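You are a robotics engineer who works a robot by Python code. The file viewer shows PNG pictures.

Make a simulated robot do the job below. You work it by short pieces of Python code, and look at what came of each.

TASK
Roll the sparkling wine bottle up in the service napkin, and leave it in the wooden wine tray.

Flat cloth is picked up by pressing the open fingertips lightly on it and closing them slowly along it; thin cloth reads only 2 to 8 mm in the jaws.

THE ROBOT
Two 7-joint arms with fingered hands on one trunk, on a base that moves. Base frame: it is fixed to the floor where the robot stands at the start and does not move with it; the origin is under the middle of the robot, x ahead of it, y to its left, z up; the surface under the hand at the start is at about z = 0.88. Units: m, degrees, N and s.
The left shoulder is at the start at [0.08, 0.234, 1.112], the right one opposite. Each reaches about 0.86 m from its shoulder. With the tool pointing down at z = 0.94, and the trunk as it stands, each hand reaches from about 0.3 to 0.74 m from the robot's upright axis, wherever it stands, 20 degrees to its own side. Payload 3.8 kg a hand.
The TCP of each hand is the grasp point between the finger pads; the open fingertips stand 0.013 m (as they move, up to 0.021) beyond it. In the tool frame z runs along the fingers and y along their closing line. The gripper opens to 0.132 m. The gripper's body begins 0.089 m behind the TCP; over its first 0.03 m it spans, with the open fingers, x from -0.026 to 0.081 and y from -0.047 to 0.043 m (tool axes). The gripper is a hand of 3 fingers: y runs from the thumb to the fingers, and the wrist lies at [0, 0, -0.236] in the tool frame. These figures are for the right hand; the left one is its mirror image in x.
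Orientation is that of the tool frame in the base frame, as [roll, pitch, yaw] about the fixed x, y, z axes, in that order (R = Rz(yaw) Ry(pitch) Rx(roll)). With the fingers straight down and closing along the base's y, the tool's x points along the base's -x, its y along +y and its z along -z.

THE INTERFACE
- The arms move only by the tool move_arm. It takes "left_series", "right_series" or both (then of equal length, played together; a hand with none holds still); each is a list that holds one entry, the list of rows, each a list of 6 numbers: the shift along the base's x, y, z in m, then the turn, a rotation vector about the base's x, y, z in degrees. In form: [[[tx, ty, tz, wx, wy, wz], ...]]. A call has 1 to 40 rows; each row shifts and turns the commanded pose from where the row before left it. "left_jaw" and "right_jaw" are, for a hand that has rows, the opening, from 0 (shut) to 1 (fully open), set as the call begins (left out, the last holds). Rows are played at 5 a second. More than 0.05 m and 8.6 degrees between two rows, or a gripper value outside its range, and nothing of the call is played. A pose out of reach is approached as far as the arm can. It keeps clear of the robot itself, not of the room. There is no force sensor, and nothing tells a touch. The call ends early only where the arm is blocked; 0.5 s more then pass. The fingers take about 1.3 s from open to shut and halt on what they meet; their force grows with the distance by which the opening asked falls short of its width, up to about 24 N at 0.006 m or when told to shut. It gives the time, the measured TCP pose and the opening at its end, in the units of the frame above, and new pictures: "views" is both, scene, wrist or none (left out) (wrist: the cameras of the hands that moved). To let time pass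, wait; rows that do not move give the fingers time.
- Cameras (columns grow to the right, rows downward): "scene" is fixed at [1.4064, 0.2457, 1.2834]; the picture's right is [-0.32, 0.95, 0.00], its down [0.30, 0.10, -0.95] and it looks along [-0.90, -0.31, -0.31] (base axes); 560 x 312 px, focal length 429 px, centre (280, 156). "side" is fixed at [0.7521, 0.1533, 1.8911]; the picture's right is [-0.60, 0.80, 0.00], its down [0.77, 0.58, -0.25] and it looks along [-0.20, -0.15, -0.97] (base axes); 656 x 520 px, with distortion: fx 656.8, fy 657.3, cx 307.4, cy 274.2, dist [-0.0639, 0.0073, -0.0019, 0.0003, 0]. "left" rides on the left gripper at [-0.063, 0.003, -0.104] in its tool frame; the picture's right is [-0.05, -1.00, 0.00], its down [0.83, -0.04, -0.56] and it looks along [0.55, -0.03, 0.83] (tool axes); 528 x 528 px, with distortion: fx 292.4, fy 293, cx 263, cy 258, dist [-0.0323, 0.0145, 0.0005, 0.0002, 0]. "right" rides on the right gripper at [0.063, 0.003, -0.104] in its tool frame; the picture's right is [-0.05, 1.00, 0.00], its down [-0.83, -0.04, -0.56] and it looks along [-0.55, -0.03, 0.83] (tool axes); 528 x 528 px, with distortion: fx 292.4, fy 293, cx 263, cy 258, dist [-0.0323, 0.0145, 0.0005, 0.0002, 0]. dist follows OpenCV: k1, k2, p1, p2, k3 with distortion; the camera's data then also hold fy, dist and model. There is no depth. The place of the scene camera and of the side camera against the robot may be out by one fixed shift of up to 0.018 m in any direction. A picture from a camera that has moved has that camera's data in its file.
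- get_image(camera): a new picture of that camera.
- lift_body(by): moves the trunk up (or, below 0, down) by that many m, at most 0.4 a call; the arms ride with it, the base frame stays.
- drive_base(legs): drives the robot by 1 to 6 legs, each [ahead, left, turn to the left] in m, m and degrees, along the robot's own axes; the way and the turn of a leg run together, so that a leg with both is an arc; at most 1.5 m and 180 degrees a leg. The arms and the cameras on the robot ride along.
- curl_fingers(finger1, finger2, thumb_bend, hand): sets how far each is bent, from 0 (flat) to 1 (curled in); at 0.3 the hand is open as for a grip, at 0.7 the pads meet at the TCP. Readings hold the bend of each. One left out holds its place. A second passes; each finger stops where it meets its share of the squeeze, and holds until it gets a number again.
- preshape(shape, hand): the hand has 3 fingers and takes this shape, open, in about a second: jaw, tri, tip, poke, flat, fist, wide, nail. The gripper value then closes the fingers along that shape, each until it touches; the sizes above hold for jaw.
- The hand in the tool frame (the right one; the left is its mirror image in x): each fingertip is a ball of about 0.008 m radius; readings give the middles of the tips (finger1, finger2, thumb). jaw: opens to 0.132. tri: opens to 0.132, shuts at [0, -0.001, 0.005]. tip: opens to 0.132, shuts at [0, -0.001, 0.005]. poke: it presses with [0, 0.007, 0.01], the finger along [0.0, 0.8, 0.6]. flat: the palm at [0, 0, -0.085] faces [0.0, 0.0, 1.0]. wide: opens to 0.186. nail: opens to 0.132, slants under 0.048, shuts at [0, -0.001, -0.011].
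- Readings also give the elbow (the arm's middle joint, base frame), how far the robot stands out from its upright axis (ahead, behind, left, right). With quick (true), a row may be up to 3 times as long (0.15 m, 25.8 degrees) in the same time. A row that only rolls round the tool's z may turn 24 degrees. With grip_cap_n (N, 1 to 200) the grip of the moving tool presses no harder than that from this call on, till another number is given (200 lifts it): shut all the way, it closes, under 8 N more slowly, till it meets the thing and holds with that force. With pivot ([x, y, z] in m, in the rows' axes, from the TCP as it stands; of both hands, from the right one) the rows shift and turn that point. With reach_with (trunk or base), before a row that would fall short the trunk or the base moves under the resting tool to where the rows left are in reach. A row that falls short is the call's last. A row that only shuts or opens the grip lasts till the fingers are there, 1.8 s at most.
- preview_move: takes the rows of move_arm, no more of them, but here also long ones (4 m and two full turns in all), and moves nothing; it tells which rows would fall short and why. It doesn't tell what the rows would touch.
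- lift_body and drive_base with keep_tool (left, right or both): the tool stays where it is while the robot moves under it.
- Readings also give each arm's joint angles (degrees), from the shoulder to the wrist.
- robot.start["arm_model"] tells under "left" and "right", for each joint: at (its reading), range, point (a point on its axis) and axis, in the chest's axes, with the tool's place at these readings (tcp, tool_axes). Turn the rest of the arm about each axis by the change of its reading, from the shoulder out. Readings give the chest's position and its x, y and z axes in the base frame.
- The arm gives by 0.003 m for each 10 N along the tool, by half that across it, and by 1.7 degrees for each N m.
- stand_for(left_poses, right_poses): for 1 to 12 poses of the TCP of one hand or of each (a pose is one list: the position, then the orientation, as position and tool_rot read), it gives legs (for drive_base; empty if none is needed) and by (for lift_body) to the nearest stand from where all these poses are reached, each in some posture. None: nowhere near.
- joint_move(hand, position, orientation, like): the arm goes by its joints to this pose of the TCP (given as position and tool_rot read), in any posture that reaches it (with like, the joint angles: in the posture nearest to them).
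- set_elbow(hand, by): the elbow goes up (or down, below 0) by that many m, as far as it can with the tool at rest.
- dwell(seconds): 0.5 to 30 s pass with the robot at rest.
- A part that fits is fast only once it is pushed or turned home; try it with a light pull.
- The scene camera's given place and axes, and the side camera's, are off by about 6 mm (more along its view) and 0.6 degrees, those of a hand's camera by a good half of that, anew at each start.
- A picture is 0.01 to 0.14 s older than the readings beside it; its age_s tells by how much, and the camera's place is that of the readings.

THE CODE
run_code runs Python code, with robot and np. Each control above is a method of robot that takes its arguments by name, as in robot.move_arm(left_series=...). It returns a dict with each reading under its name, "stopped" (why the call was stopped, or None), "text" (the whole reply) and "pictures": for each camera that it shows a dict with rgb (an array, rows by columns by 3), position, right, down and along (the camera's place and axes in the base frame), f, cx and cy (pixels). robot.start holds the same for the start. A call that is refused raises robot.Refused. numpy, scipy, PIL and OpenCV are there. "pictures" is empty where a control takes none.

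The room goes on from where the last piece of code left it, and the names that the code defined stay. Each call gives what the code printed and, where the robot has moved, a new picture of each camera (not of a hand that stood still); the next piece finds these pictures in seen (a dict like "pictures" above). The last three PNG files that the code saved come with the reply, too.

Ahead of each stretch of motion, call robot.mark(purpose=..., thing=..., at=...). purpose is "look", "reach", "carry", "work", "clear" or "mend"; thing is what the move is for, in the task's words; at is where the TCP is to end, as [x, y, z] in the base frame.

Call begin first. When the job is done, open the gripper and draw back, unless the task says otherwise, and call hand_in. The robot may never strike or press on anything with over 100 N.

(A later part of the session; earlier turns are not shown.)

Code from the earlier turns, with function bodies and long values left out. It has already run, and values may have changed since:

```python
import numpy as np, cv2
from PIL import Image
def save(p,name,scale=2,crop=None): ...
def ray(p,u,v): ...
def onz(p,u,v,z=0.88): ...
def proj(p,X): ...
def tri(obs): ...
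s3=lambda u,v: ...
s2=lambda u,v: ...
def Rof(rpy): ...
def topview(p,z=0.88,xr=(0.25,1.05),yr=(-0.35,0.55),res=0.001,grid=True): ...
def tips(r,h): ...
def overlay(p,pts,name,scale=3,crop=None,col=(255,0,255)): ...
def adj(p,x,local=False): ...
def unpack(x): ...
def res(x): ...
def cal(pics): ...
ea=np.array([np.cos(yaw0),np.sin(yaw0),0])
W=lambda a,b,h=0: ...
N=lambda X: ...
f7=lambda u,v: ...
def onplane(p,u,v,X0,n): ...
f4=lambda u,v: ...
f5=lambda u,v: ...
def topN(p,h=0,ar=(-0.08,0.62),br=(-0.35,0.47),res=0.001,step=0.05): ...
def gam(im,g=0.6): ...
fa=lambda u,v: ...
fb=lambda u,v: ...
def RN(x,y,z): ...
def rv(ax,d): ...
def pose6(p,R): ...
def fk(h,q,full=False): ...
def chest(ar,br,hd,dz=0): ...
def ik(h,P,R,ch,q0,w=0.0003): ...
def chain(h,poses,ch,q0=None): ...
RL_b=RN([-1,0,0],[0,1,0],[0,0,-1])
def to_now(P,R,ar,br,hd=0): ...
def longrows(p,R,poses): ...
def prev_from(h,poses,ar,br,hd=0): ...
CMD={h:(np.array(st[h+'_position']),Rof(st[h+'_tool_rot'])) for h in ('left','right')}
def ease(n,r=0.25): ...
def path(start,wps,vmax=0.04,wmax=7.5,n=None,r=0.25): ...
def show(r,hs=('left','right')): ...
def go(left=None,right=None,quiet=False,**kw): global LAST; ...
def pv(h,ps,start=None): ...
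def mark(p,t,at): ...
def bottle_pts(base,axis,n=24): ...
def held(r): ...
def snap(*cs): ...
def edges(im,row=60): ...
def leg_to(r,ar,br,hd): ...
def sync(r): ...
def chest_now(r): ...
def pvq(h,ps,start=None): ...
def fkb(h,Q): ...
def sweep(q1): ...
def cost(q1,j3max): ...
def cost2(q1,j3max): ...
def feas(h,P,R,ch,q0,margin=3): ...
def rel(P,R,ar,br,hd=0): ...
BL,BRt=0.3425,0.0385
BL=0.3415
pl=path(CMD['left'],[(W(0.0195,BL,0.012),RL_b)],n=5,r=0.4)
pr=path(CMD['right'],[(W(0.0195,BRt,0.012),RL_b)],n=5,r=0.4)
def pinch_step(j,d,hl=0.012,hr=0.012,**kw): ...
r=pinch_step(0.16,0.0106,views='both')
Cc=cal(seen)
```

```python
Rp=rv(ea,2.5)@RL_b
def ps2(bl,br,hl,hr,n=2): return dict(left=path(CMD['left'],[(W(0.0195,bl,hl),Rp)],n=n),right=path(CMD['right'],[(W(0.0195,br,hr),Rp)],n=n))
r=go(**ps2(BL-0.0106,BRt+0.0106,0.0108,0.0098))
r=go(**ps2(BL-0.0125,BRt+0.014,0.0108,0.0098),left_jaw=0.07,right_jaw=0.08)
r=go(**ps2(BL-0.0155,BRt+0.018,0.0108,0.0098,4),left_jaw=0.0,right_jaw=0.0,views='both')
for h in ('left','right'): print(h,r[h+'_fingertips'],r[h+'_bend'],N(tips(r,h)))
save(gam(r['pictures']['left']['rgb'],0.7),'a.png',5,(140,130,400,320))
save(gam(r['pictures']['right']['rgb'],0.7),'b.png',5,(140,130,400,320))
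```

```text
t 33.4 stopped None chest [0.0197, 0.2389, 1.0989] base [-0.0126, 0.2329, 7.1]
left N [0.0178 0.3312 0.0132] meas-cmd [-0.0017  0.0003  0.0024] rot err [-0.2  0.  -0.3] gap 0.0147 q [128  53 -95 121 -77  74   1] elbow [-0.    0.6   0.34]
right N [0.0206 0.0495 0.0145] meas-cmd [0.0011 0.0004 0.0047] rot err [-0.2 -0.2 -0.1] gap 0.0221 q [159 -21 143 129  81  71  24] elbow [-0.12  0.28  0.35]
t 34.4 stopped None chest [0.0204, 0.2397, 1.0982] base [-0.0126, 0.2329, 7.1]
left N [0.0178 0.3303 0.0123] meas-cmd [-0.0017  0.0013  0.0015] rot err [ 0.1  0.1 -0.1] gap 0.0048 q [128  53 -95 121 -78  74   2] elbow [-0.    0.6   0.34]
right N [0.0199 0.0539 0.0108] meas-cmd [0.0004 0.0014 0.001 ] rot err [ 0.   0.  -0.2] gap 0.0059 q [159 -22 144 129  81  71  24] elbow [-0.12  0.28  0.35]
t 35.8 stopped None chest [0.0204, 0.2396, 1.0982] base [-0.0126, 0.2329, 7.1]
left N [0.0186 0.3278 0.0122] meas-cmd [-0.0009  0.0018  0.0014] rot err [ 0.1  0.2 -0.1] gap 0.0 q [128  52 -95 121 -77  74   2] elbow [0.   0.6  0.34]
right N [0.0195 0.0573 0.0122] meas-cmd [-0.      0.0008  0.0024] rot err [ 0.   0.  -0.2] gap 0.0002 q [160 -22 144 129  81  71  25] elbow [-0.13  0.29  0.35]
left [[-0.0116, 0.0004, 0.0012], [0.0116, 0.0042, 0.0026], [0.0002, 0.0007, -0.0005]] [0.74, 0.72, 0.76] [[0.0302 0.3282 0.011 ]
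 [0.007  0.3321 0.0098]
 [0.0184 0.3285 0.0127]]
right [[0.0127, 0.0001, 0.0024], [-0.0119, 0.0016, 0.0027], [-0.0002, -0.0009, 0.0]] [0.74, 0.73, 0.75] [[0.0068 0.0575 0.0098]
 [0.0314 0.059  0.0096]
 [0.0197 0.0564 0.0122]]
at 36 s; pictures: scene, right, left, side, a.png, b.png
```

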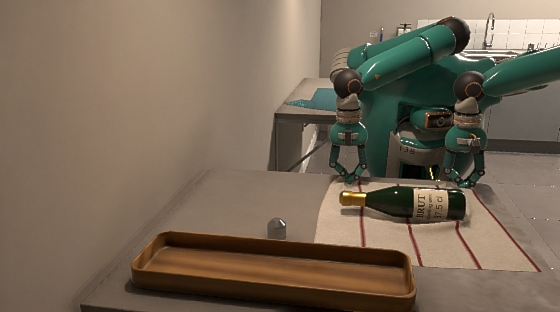

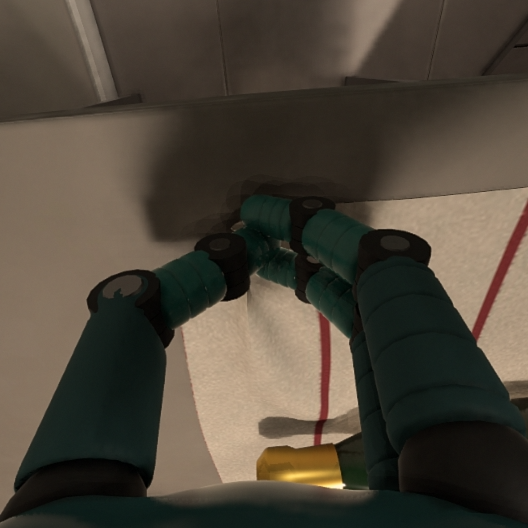

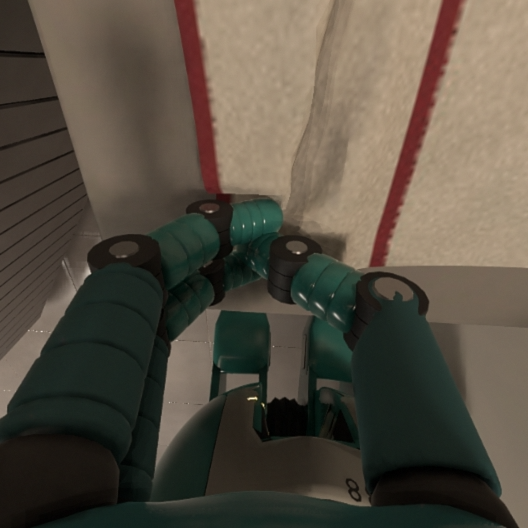

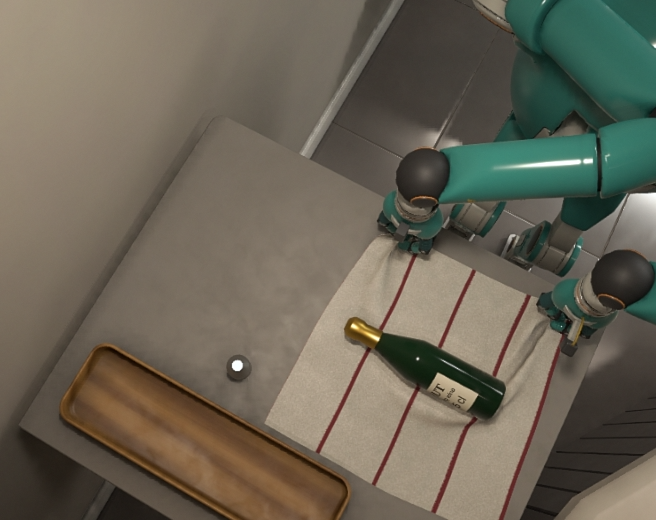

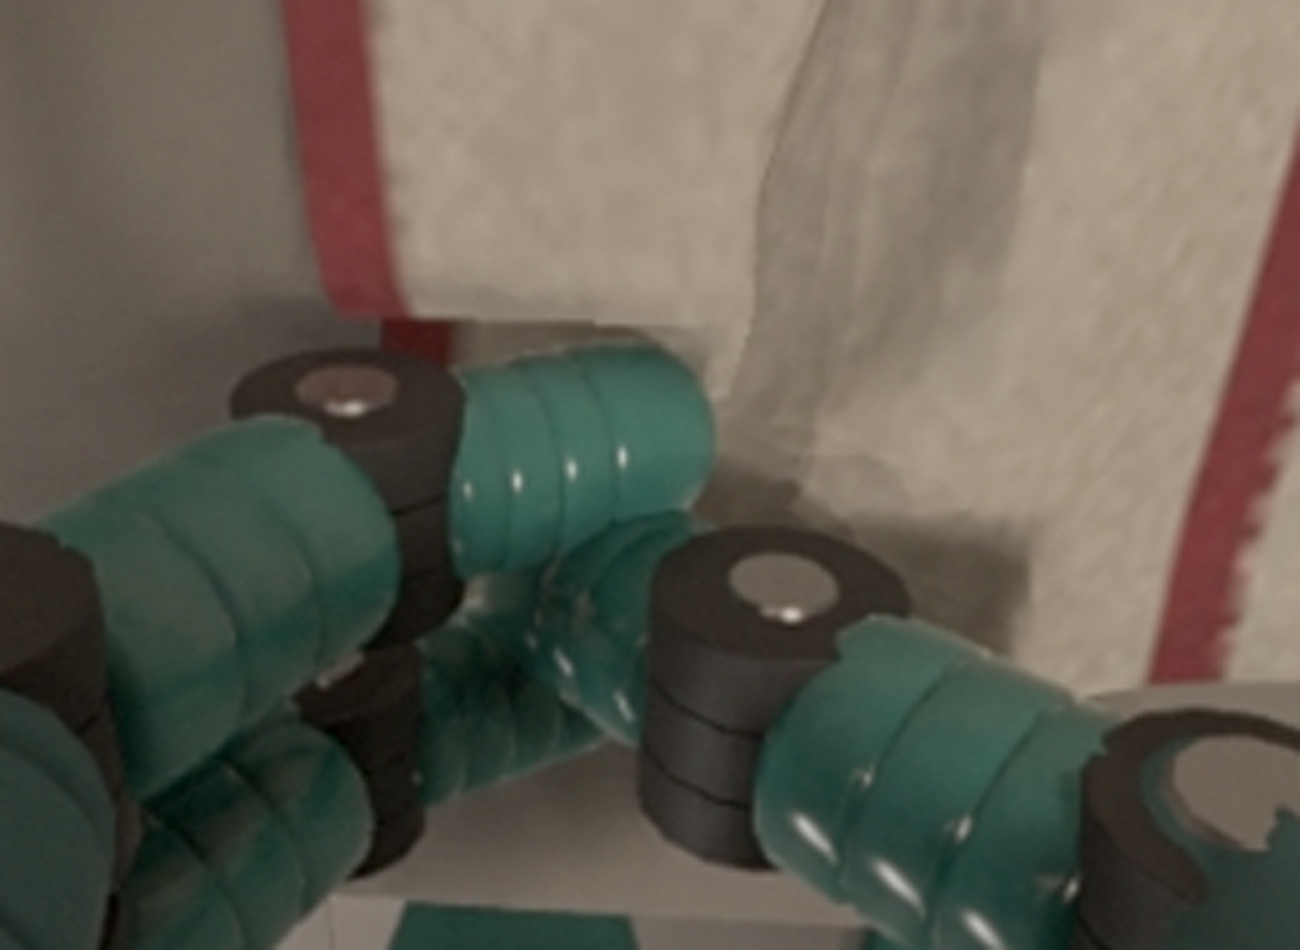

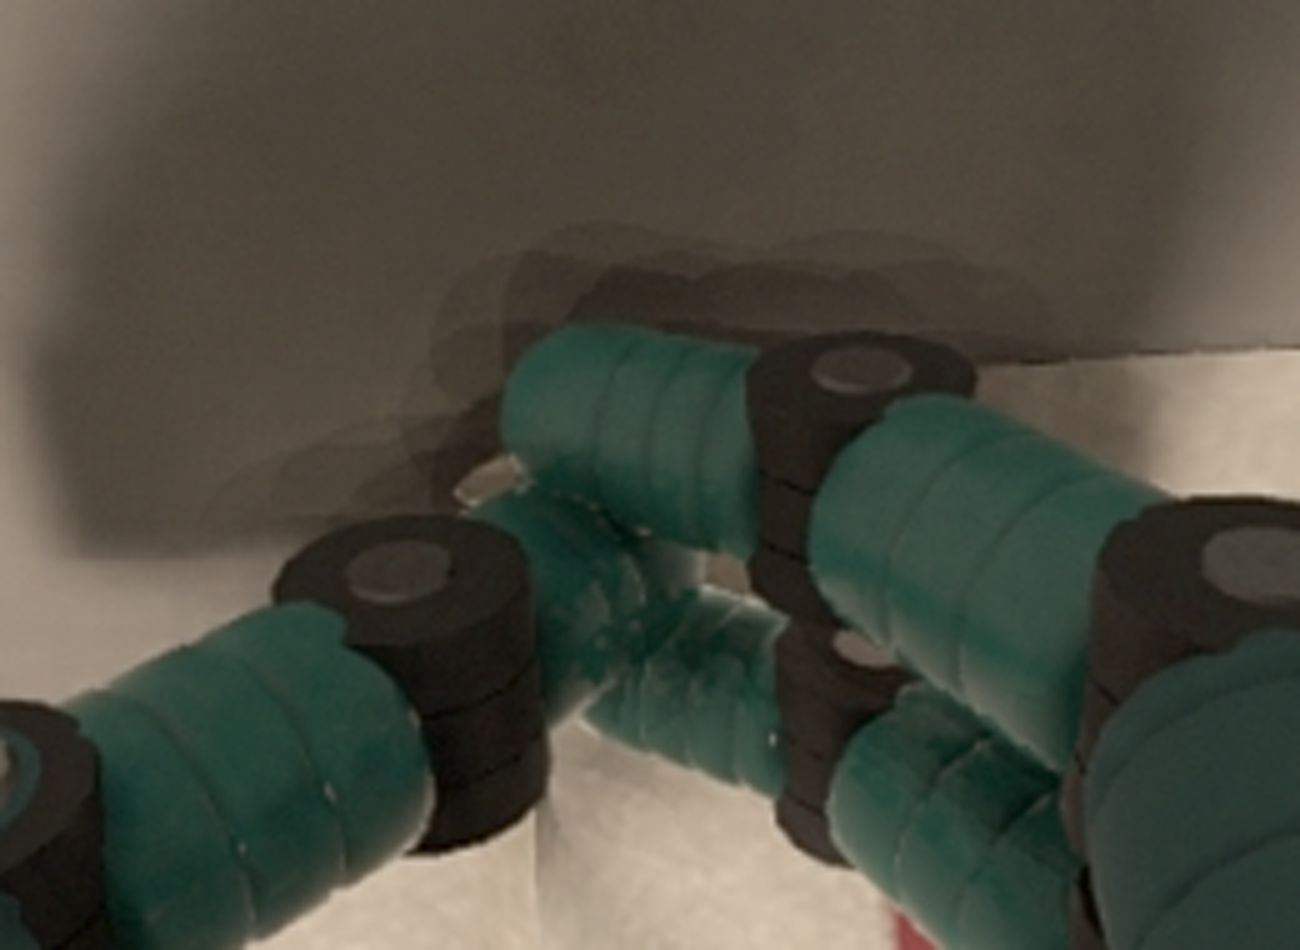

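```python
bl,br=BL-0.0155,BRt+0.018
mark('work','service napkin',W(0.24,bl,0.07))
r=go(left=path(CMD['left'],[(W(0.027,bl,0.042),Rp)],n=5),right=path(CMD['right'],[(W(0.027,br,0.042),Rp)],n=5),views='both')
for h in ('left','right'): print(h,r[h+'_fingertips'],r[h+'_bend'])
save(r['pictures']['scene'],'a.png',6,(300,130,550,280))
```

```text
t 37.3 stopped None chest [0.0207, 0.2386, 1.1004] base [-0.0126, 0.2329, 7.1]
left N [0.0256 0.3269 0.042 ] meas-cmd [-0.0014  0.0009  0.    ] rot err [ 0.1  0.1 -0.1] gap 0.0 q [131  54 -94 118 -73  76  -1] elbow [-0.01  0.6   0.35]
right N [0.028  0.0581 0.0416] meas-cmd [ 0.001   0.0016 -0.0004] rot err [ 0.1 -0.  -0.1] gap 0.0002 q [162 -22 141 127  77  74  28] elbow [-0.13  0.28  0.36]
left [[-0.0122, -0.0019, 0.0007], [0.0115, 0.0027, 0.0026], [-0.0003, 0.0018, -0.0008]] [0.74, 0.72, 0.76]
right [[0.0127, 0.0001, 0.0024], [-0.0122, 0.0, 0.0024], [0.0, 0.0005, -0.0002]] [0.74, 0.74, 0.74]
at 37 s; pictures: scene, right, left, side, a.png
```

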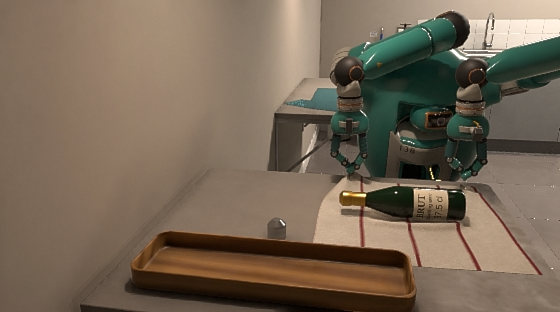

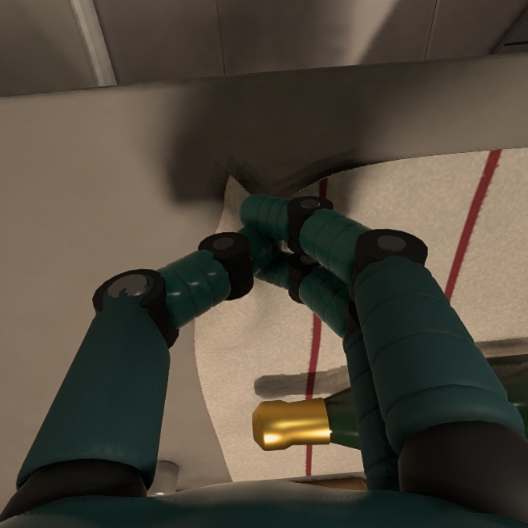

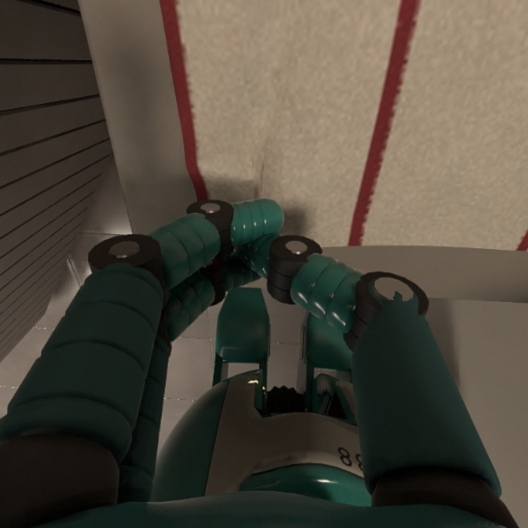

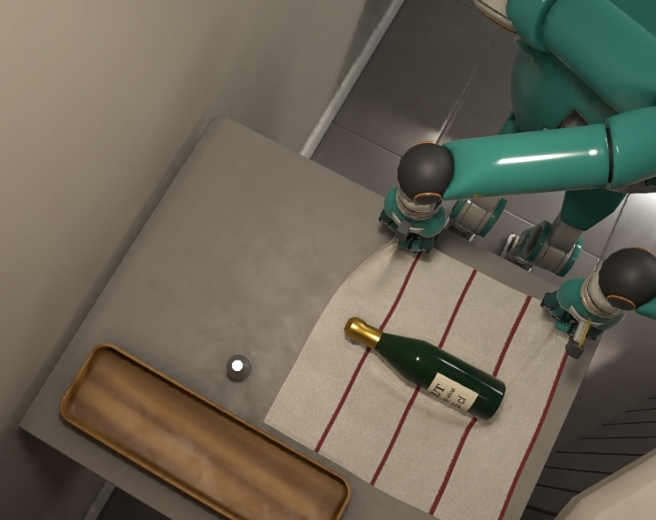

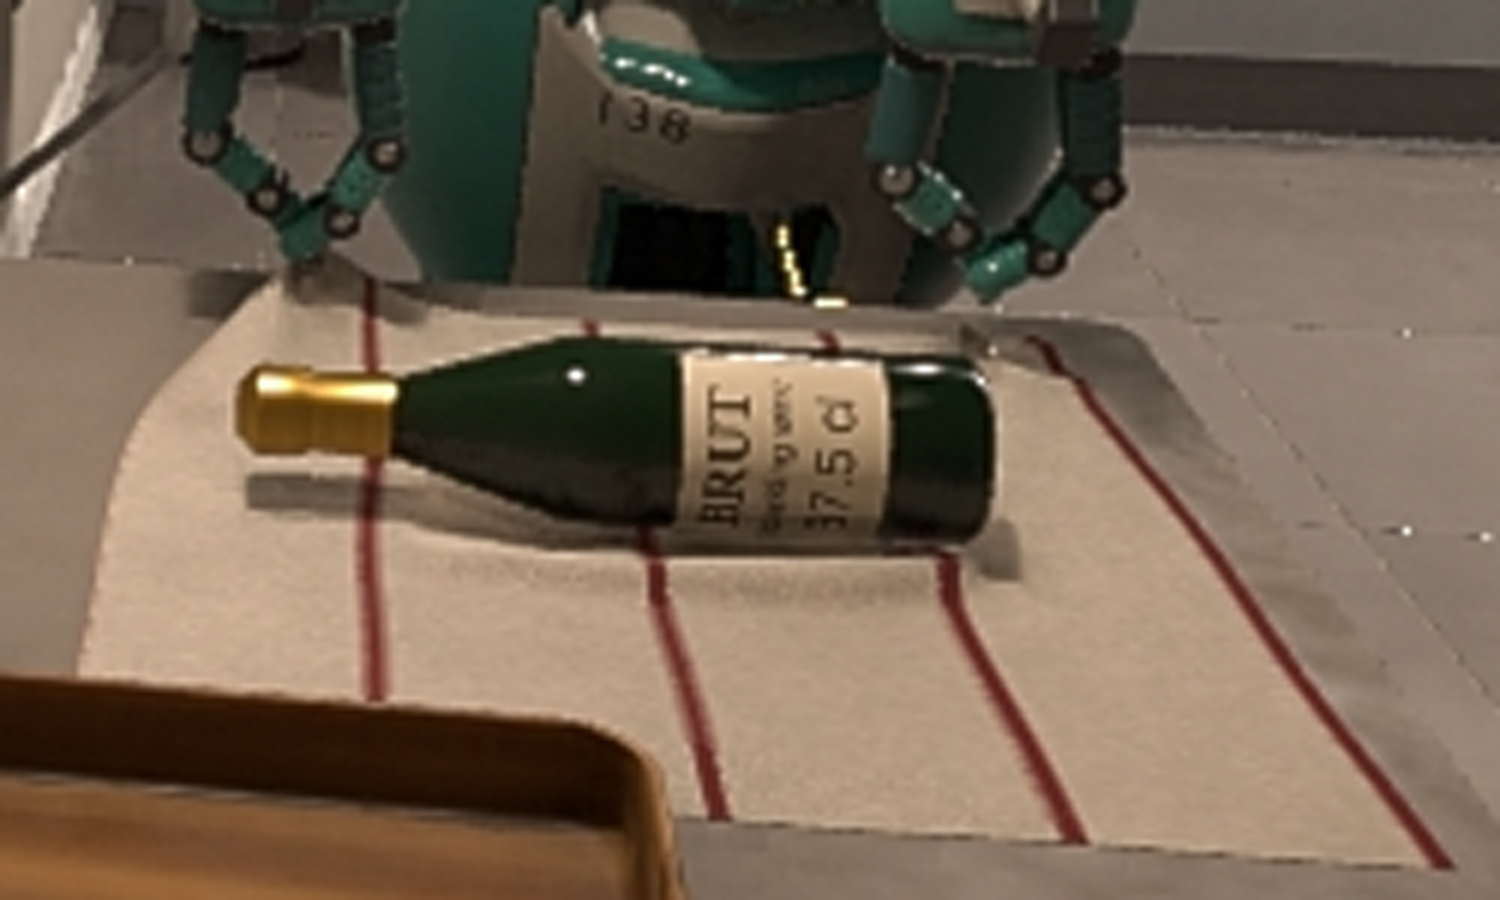

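```python
save(gam(seen['left']['rgb'],0.7),'a.png',4,(110,60,430,330))
save(gam(seen['right']['rgb'],0.7),'b.png',4,(140,110,460,380))
ims=[robot.get_image(camera='scene')['pictures']['scene']['rgb'].astype(float) for _ in range(4)]
save(gam(np.mean(ims,0),0.7),'c.png',9,(325,150,500,215))
```

```text
at 40 s; pictures: a.png, b.png, c.png
```

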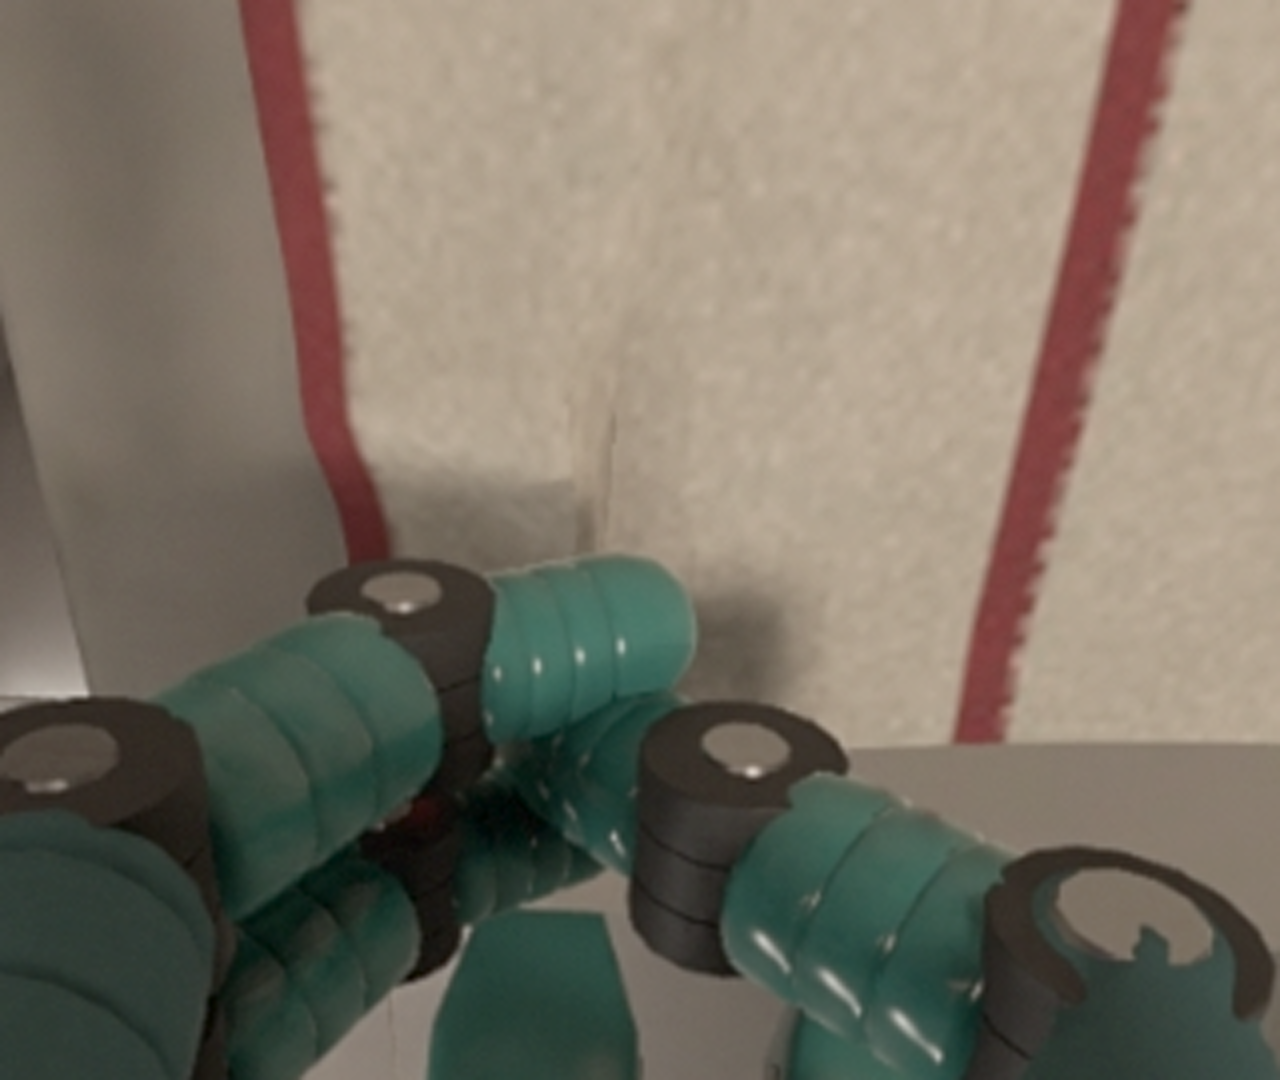

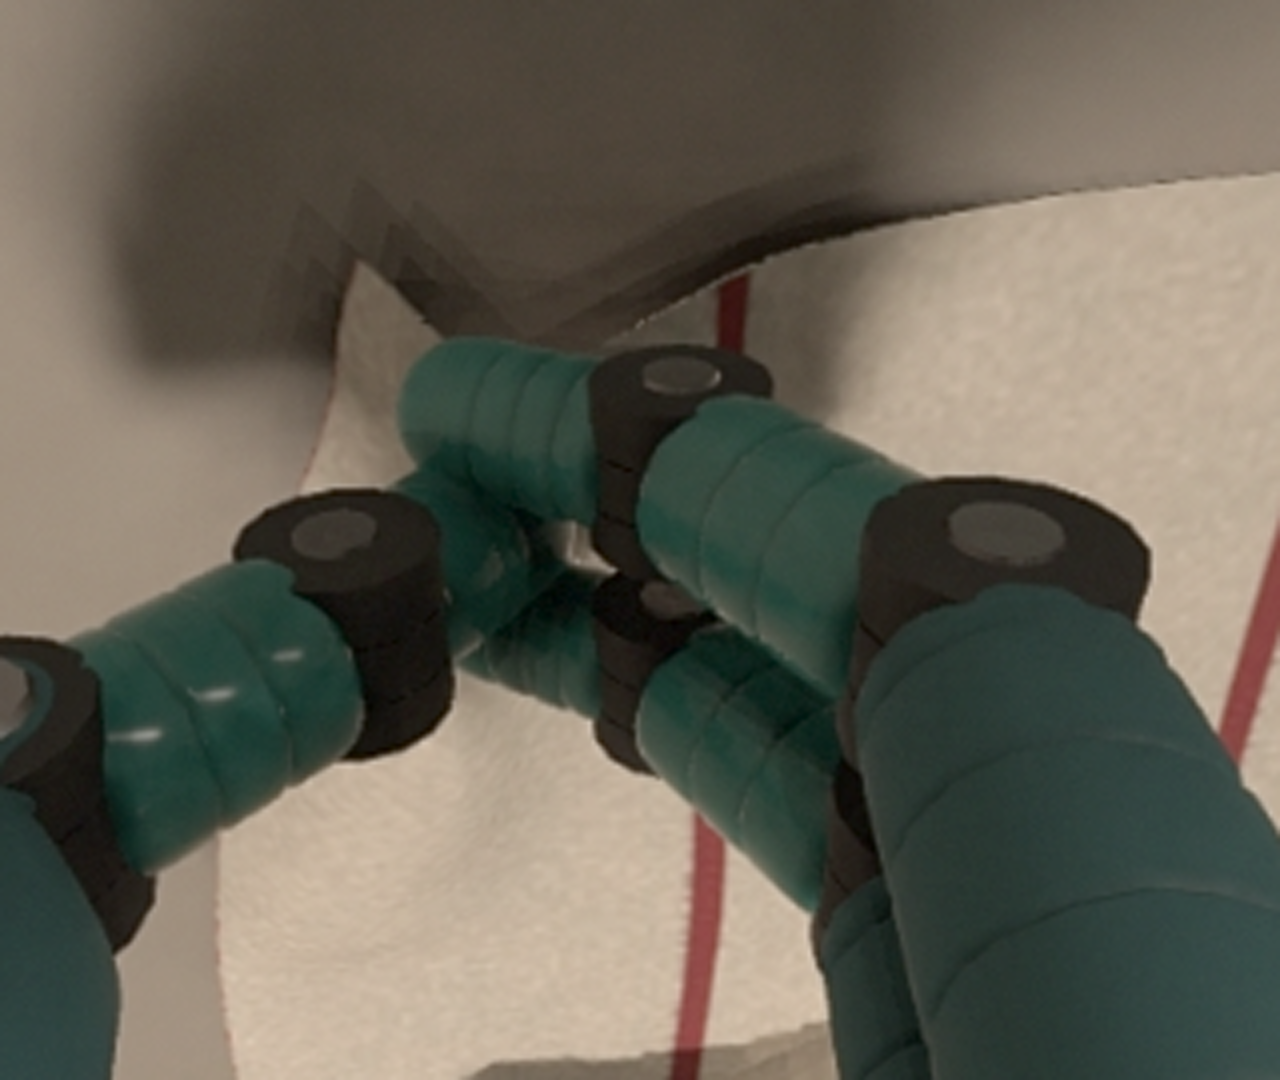

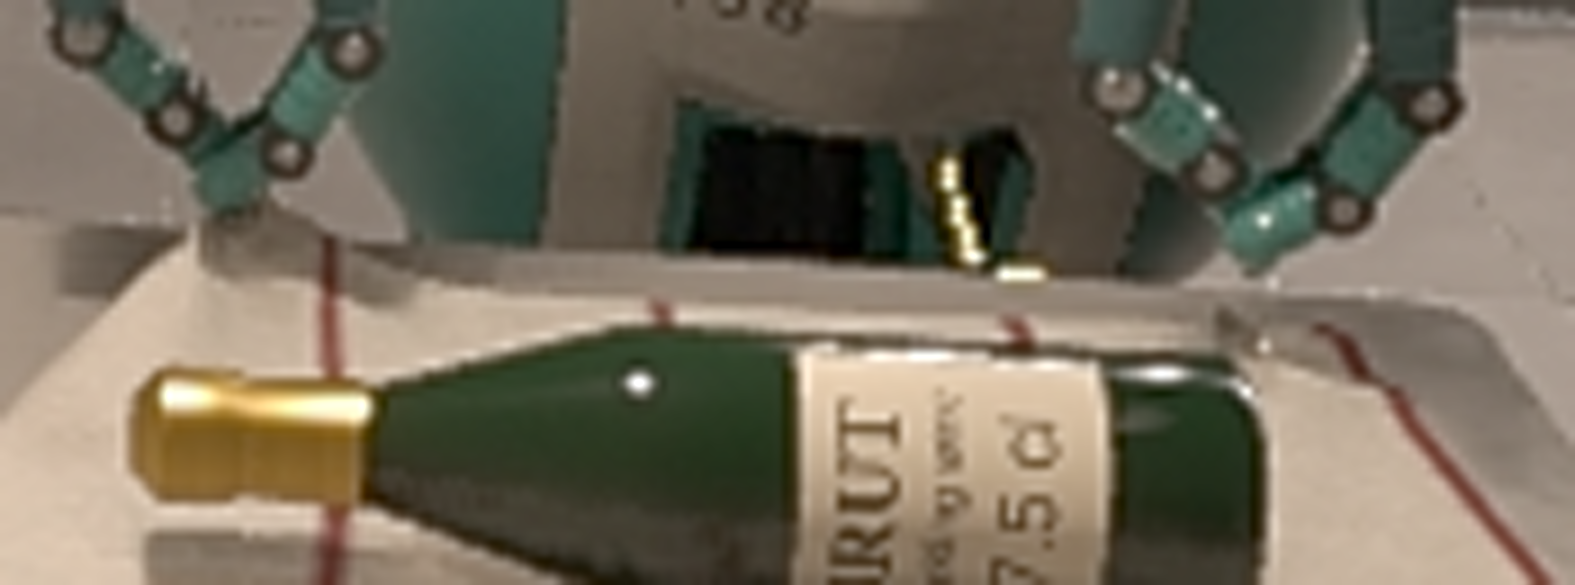

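```python
S=snap('left','right','side','scene')
for uv in [(178,60),(186,165),(197,200),(349,245),(361,245),(255,185),(262,140)]: print(uv,N(onz(S['left'],*uv,0.881)))
Image.fromarray(topN(S['side'],0.001,ar=(-0.05,0.42),br=(-0.05,0.42),res=0.0005)).save('a.png')
Image.fromarray(np.hstack([S['left']['rgb'],S['right']['rgb']])).save('b.png')
```

```text
(178, 60) [0.086  0.3645 0.001 ]
(186, 165) [0.0422 0.3651 0.001 ]
(197, 200) [0.0239 0.361  0.001 ]
(349, 245) [0.0025 0.2757 0.001 ]
(361, 245) [0.003  0.2689 0.001 ]
(255, 185) [0.0341 0.3305 0.001 ]
(262, 140) [0.0562 0.328  0.001 ]
at 42 s; pictures: a.png, b.png
```

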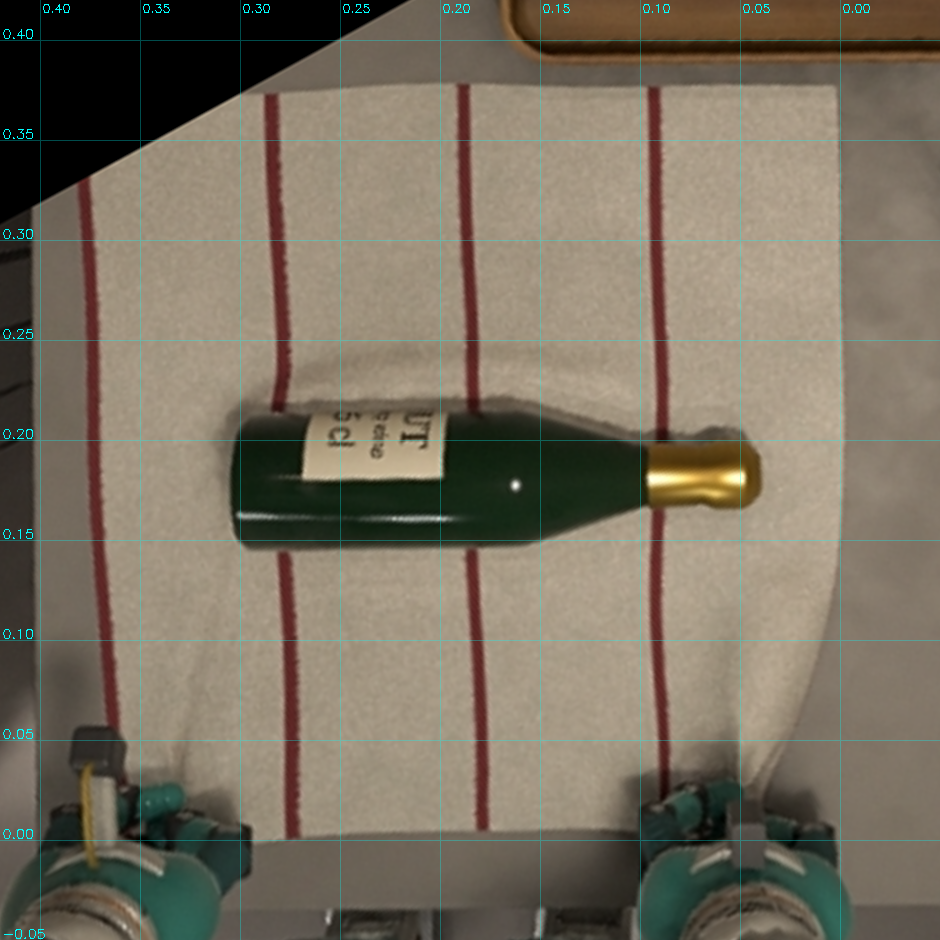

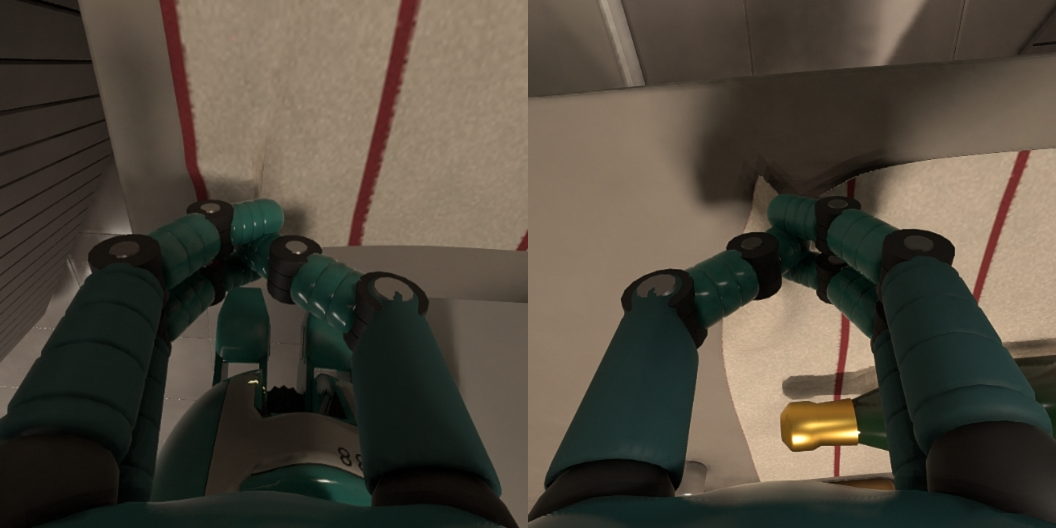

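```python
mark('mend','service napkin',W(0.024,0.295,0.011))
R1=rv(ea,1.0)@RL_b
r=go(left=path(CMD['left'],[(W(0.0245,0.318,0.03),R1)],n=3),left_jaw=0.42,views='wrist')
print(N(tips(r,'left')))
Cc=cal(r['pictures']);t=tips(r,'left').copy();t[:,2]=0.881
overlay(Cc['left'],t,'a.png',4,(110,130,420,350));
```

```text
t 42.8 stopped None chest [0.0207, 0.2387, 1.1004] base [-0.0126, 0.2329, 7.1]
left N [0.0237 0.3179 0.0302] meas-cmd [-0.0008 -0.0001  0.0002] rot err [-0.2 -0.2 -0.1] gap 0.0532 q [130  53 -94 120 -75  74   0] elbow [-0.    0.6   0.34]
[[0.0359 0.3518 0.0252]
 [0.0115 0.3522 0.0256]
 [0.0236 0.2826 0.0239]]
at 43 s; pictures: scene, left, side, a.png
```

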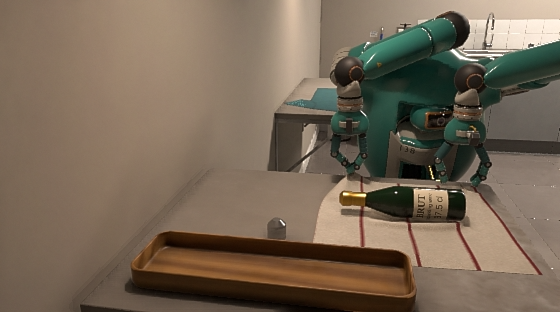

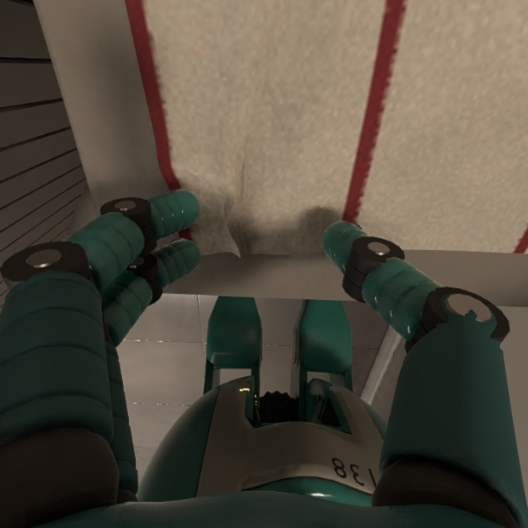

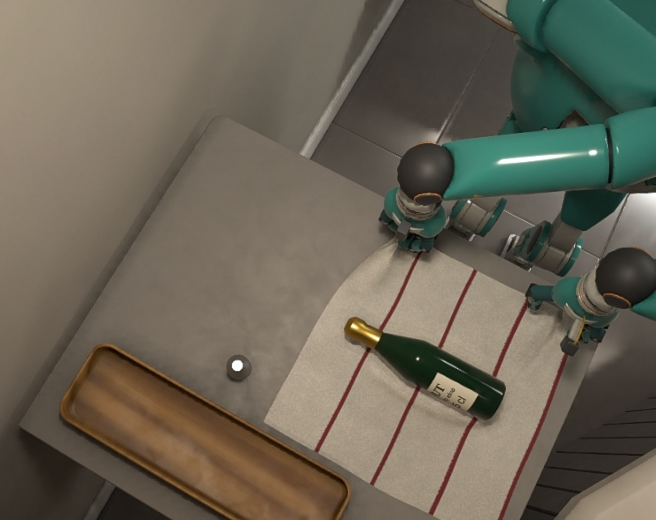

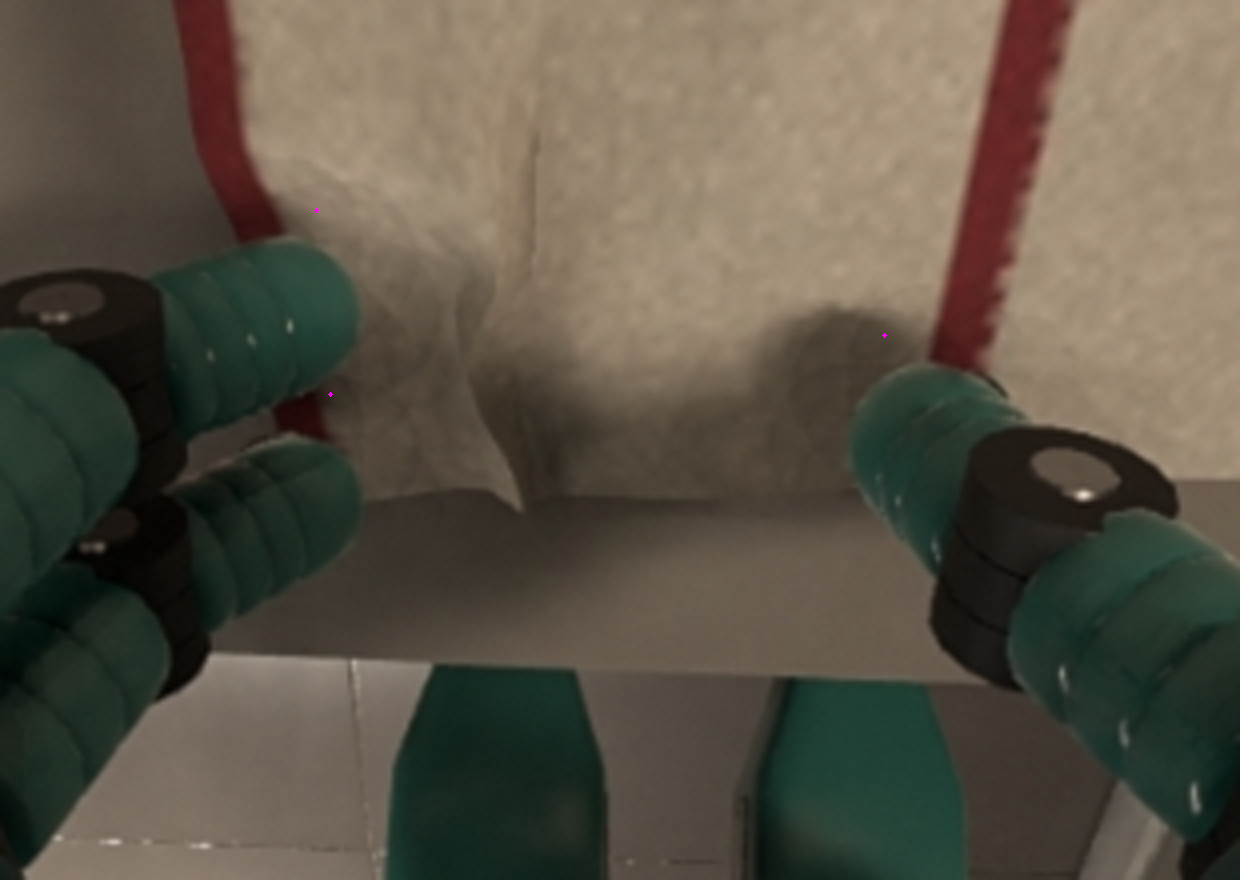

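```python
def lstep(b,h,tilt,j,n=2,**kw): return go(left=path(CMD['left'],[(W(0.0235,b,h),rv(ea,tilt)@RL_b)],n=n),left_jaw=j,**kw)
r=lstep(0.316,0.0105,0.5,0.42,n=4)
r=lstep(0.311,0.0105,0.8,0.32)
r=lstep(0.306,0.0105,1.2,0.22)
r=lstep(0.302,0.0105,2.0,0.14,views='wrist')
print(r['left_fingertips'],N(tips(r,'left')))
save(gam(r['pictures']['left']['rgb'],0.7),'a.png',4,(110,100,430,350))
```

```text
t 44.2 stopped None chest [0.0203, 0.2382, 1.1004] base [-0.0126, 0.2329, 7.1]
left N [0.0218 0.3153 0.0147] meas-cmd [-0.0017 -0.0007  0.0042] rot err [-0.2 -0.1 -0.2] gap 0.0552 q [128  52 -94 119 -78  72   1] elbow [-0.    0.6   0.33]
t 45.1 stopped None chest [0.0207, 0.2383, 1.1001] base [-0.0126, 0.2329, 7.1]
left N [0.0211 0.3104 0.0114] meas-cmd [-0.0024 -0.0006  0.0009] rot err [ 0.  -0.  -0.3] gap 0.0307 q [128  51 -94 119 -78  72   2] elbow [0.   0.59 0.33]
t 46.0 stopped None chest [0.0204, 0.2382, 1.1003] base [-0.0125, 0.2329, 7.1]
left N [0.0225 0.3061 0.0161] meas-cmd [-0.001   0.0001  0.0056] rot err [ 0.3 -0.2 -0.2] gap 0.0304 q [128  50 -94 118 -77  73   2] elbow [0.01 0.59 0.34]
t 46.9 stopped None chest [0.0219, 0.2397, 1.0999] base [-0.0125, 0.2329, 7.1]
left N [0.0224 0.3024 0.0097] meas-cmd [-0.0011  0.0004 -0.0008] rot err [-0.2 -0.2 -0.2] gap 0.0146 q [128  48 -94 117 -77  73   3] elbow [0.01 0.58 0.34]
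[[-0.0118, 0.0074, 0.001], [0.0115, 0.0066, 0.0006], [-0.0003, -0.0056, -0.0019]] [[0.0343 0.3097 0.009 ]
 [0.011  0.309  0.0093]
 [0.0227 0.2967 0.0114]]
at 47 s; pictures: scene, left, side, a.png
```

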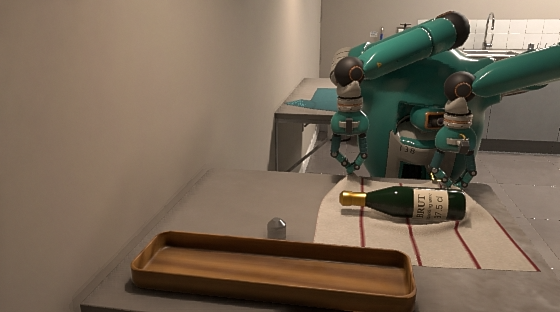

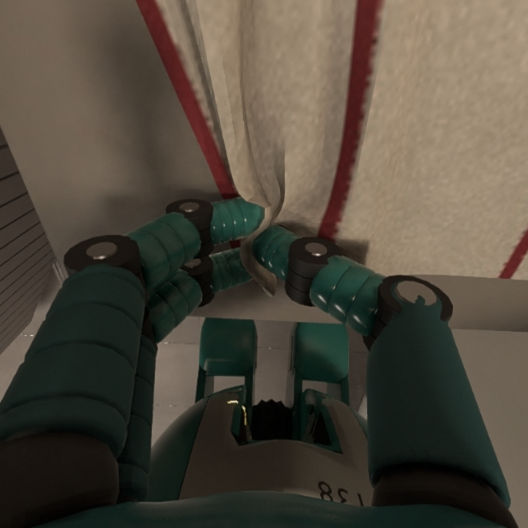

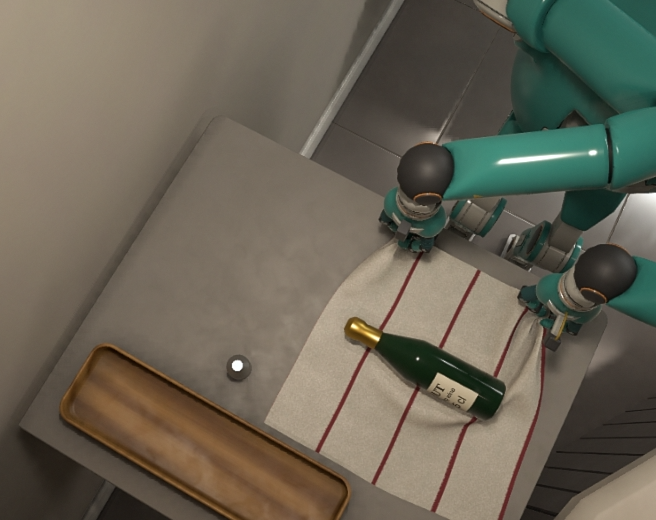

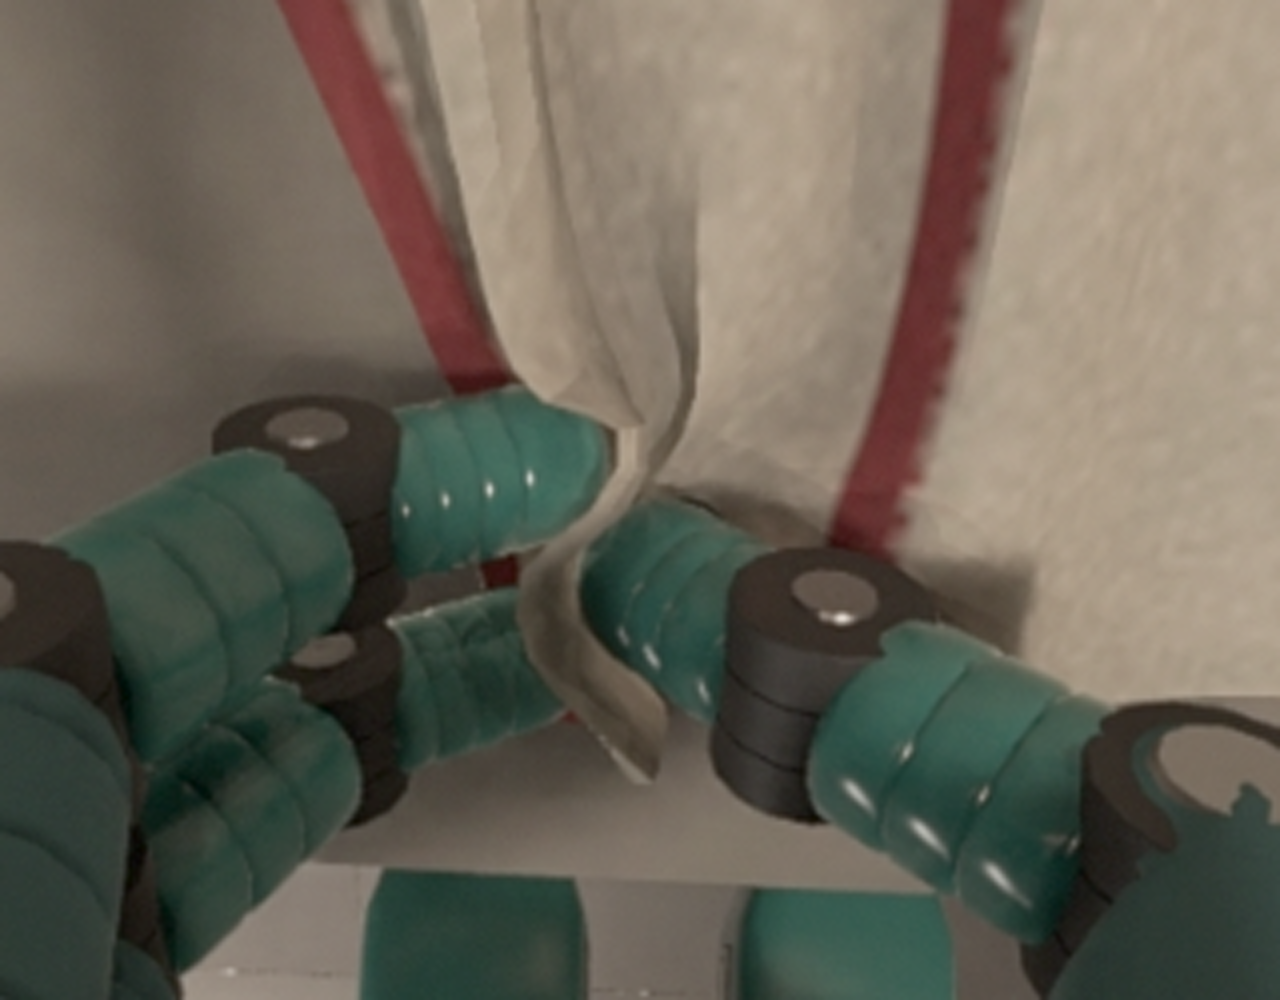

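```python
r=go(left=[CMD['left']],left_jaw=0.0)
print(r['left_fingertips'])
mark('work','service napkin',W(0.24,0.31,0.07))
r=go(left=path(CMD['left'],[(W(0.030,0.306,0.042),Rp)],n=5),views='both')
print(r['left_fingertips'])
save(r['pictures']['scene'],'a.png',6,(300,130,550,280))
S=snap('right');Image.fromarray(S['right']['rgb']).save('b.png')
```

```text
t 48.9 stopped None chest [0.0215, 0.2396, 1.1001] base [-0.0126, 0.2329, 7.1]
left N [0.0206 0.3022 0.0135] meas-cmd [-0.0029  0.0002  0.003 ] rot err [-0.2 -0.3 -0.2] gap 0.0051 q [128  48 -94 117 -77  73   2] elbow [0.01 0.58 0.33]
[[-0.0121, 0.0055, 0.0033], [0.0119, 0.0062, 0.0028], [0.0001, -0.0054, 0.0012]]
t 50.3 stopped None chest [0.0217, 0.2396, 1.1001] base [-0.0126, 0.2329, 7.1]
left N [0.0282 0.307  0.0417] meas-cmd [-0.0018  0.001  -0.0003] rot err [-0.3  0.1 -0.2] gap 0.0051 q [130  50 -92 116 -73  77   0] elbow [0.   0.59 0.35]
[[-0.0121, 0.0055, 0.0033], [0.0119, 0.0062, 0.0028], [0.0001, -0.0054, 0.0012]]
at 51 s; pictures: scene, left, side, a.png, b.png
```

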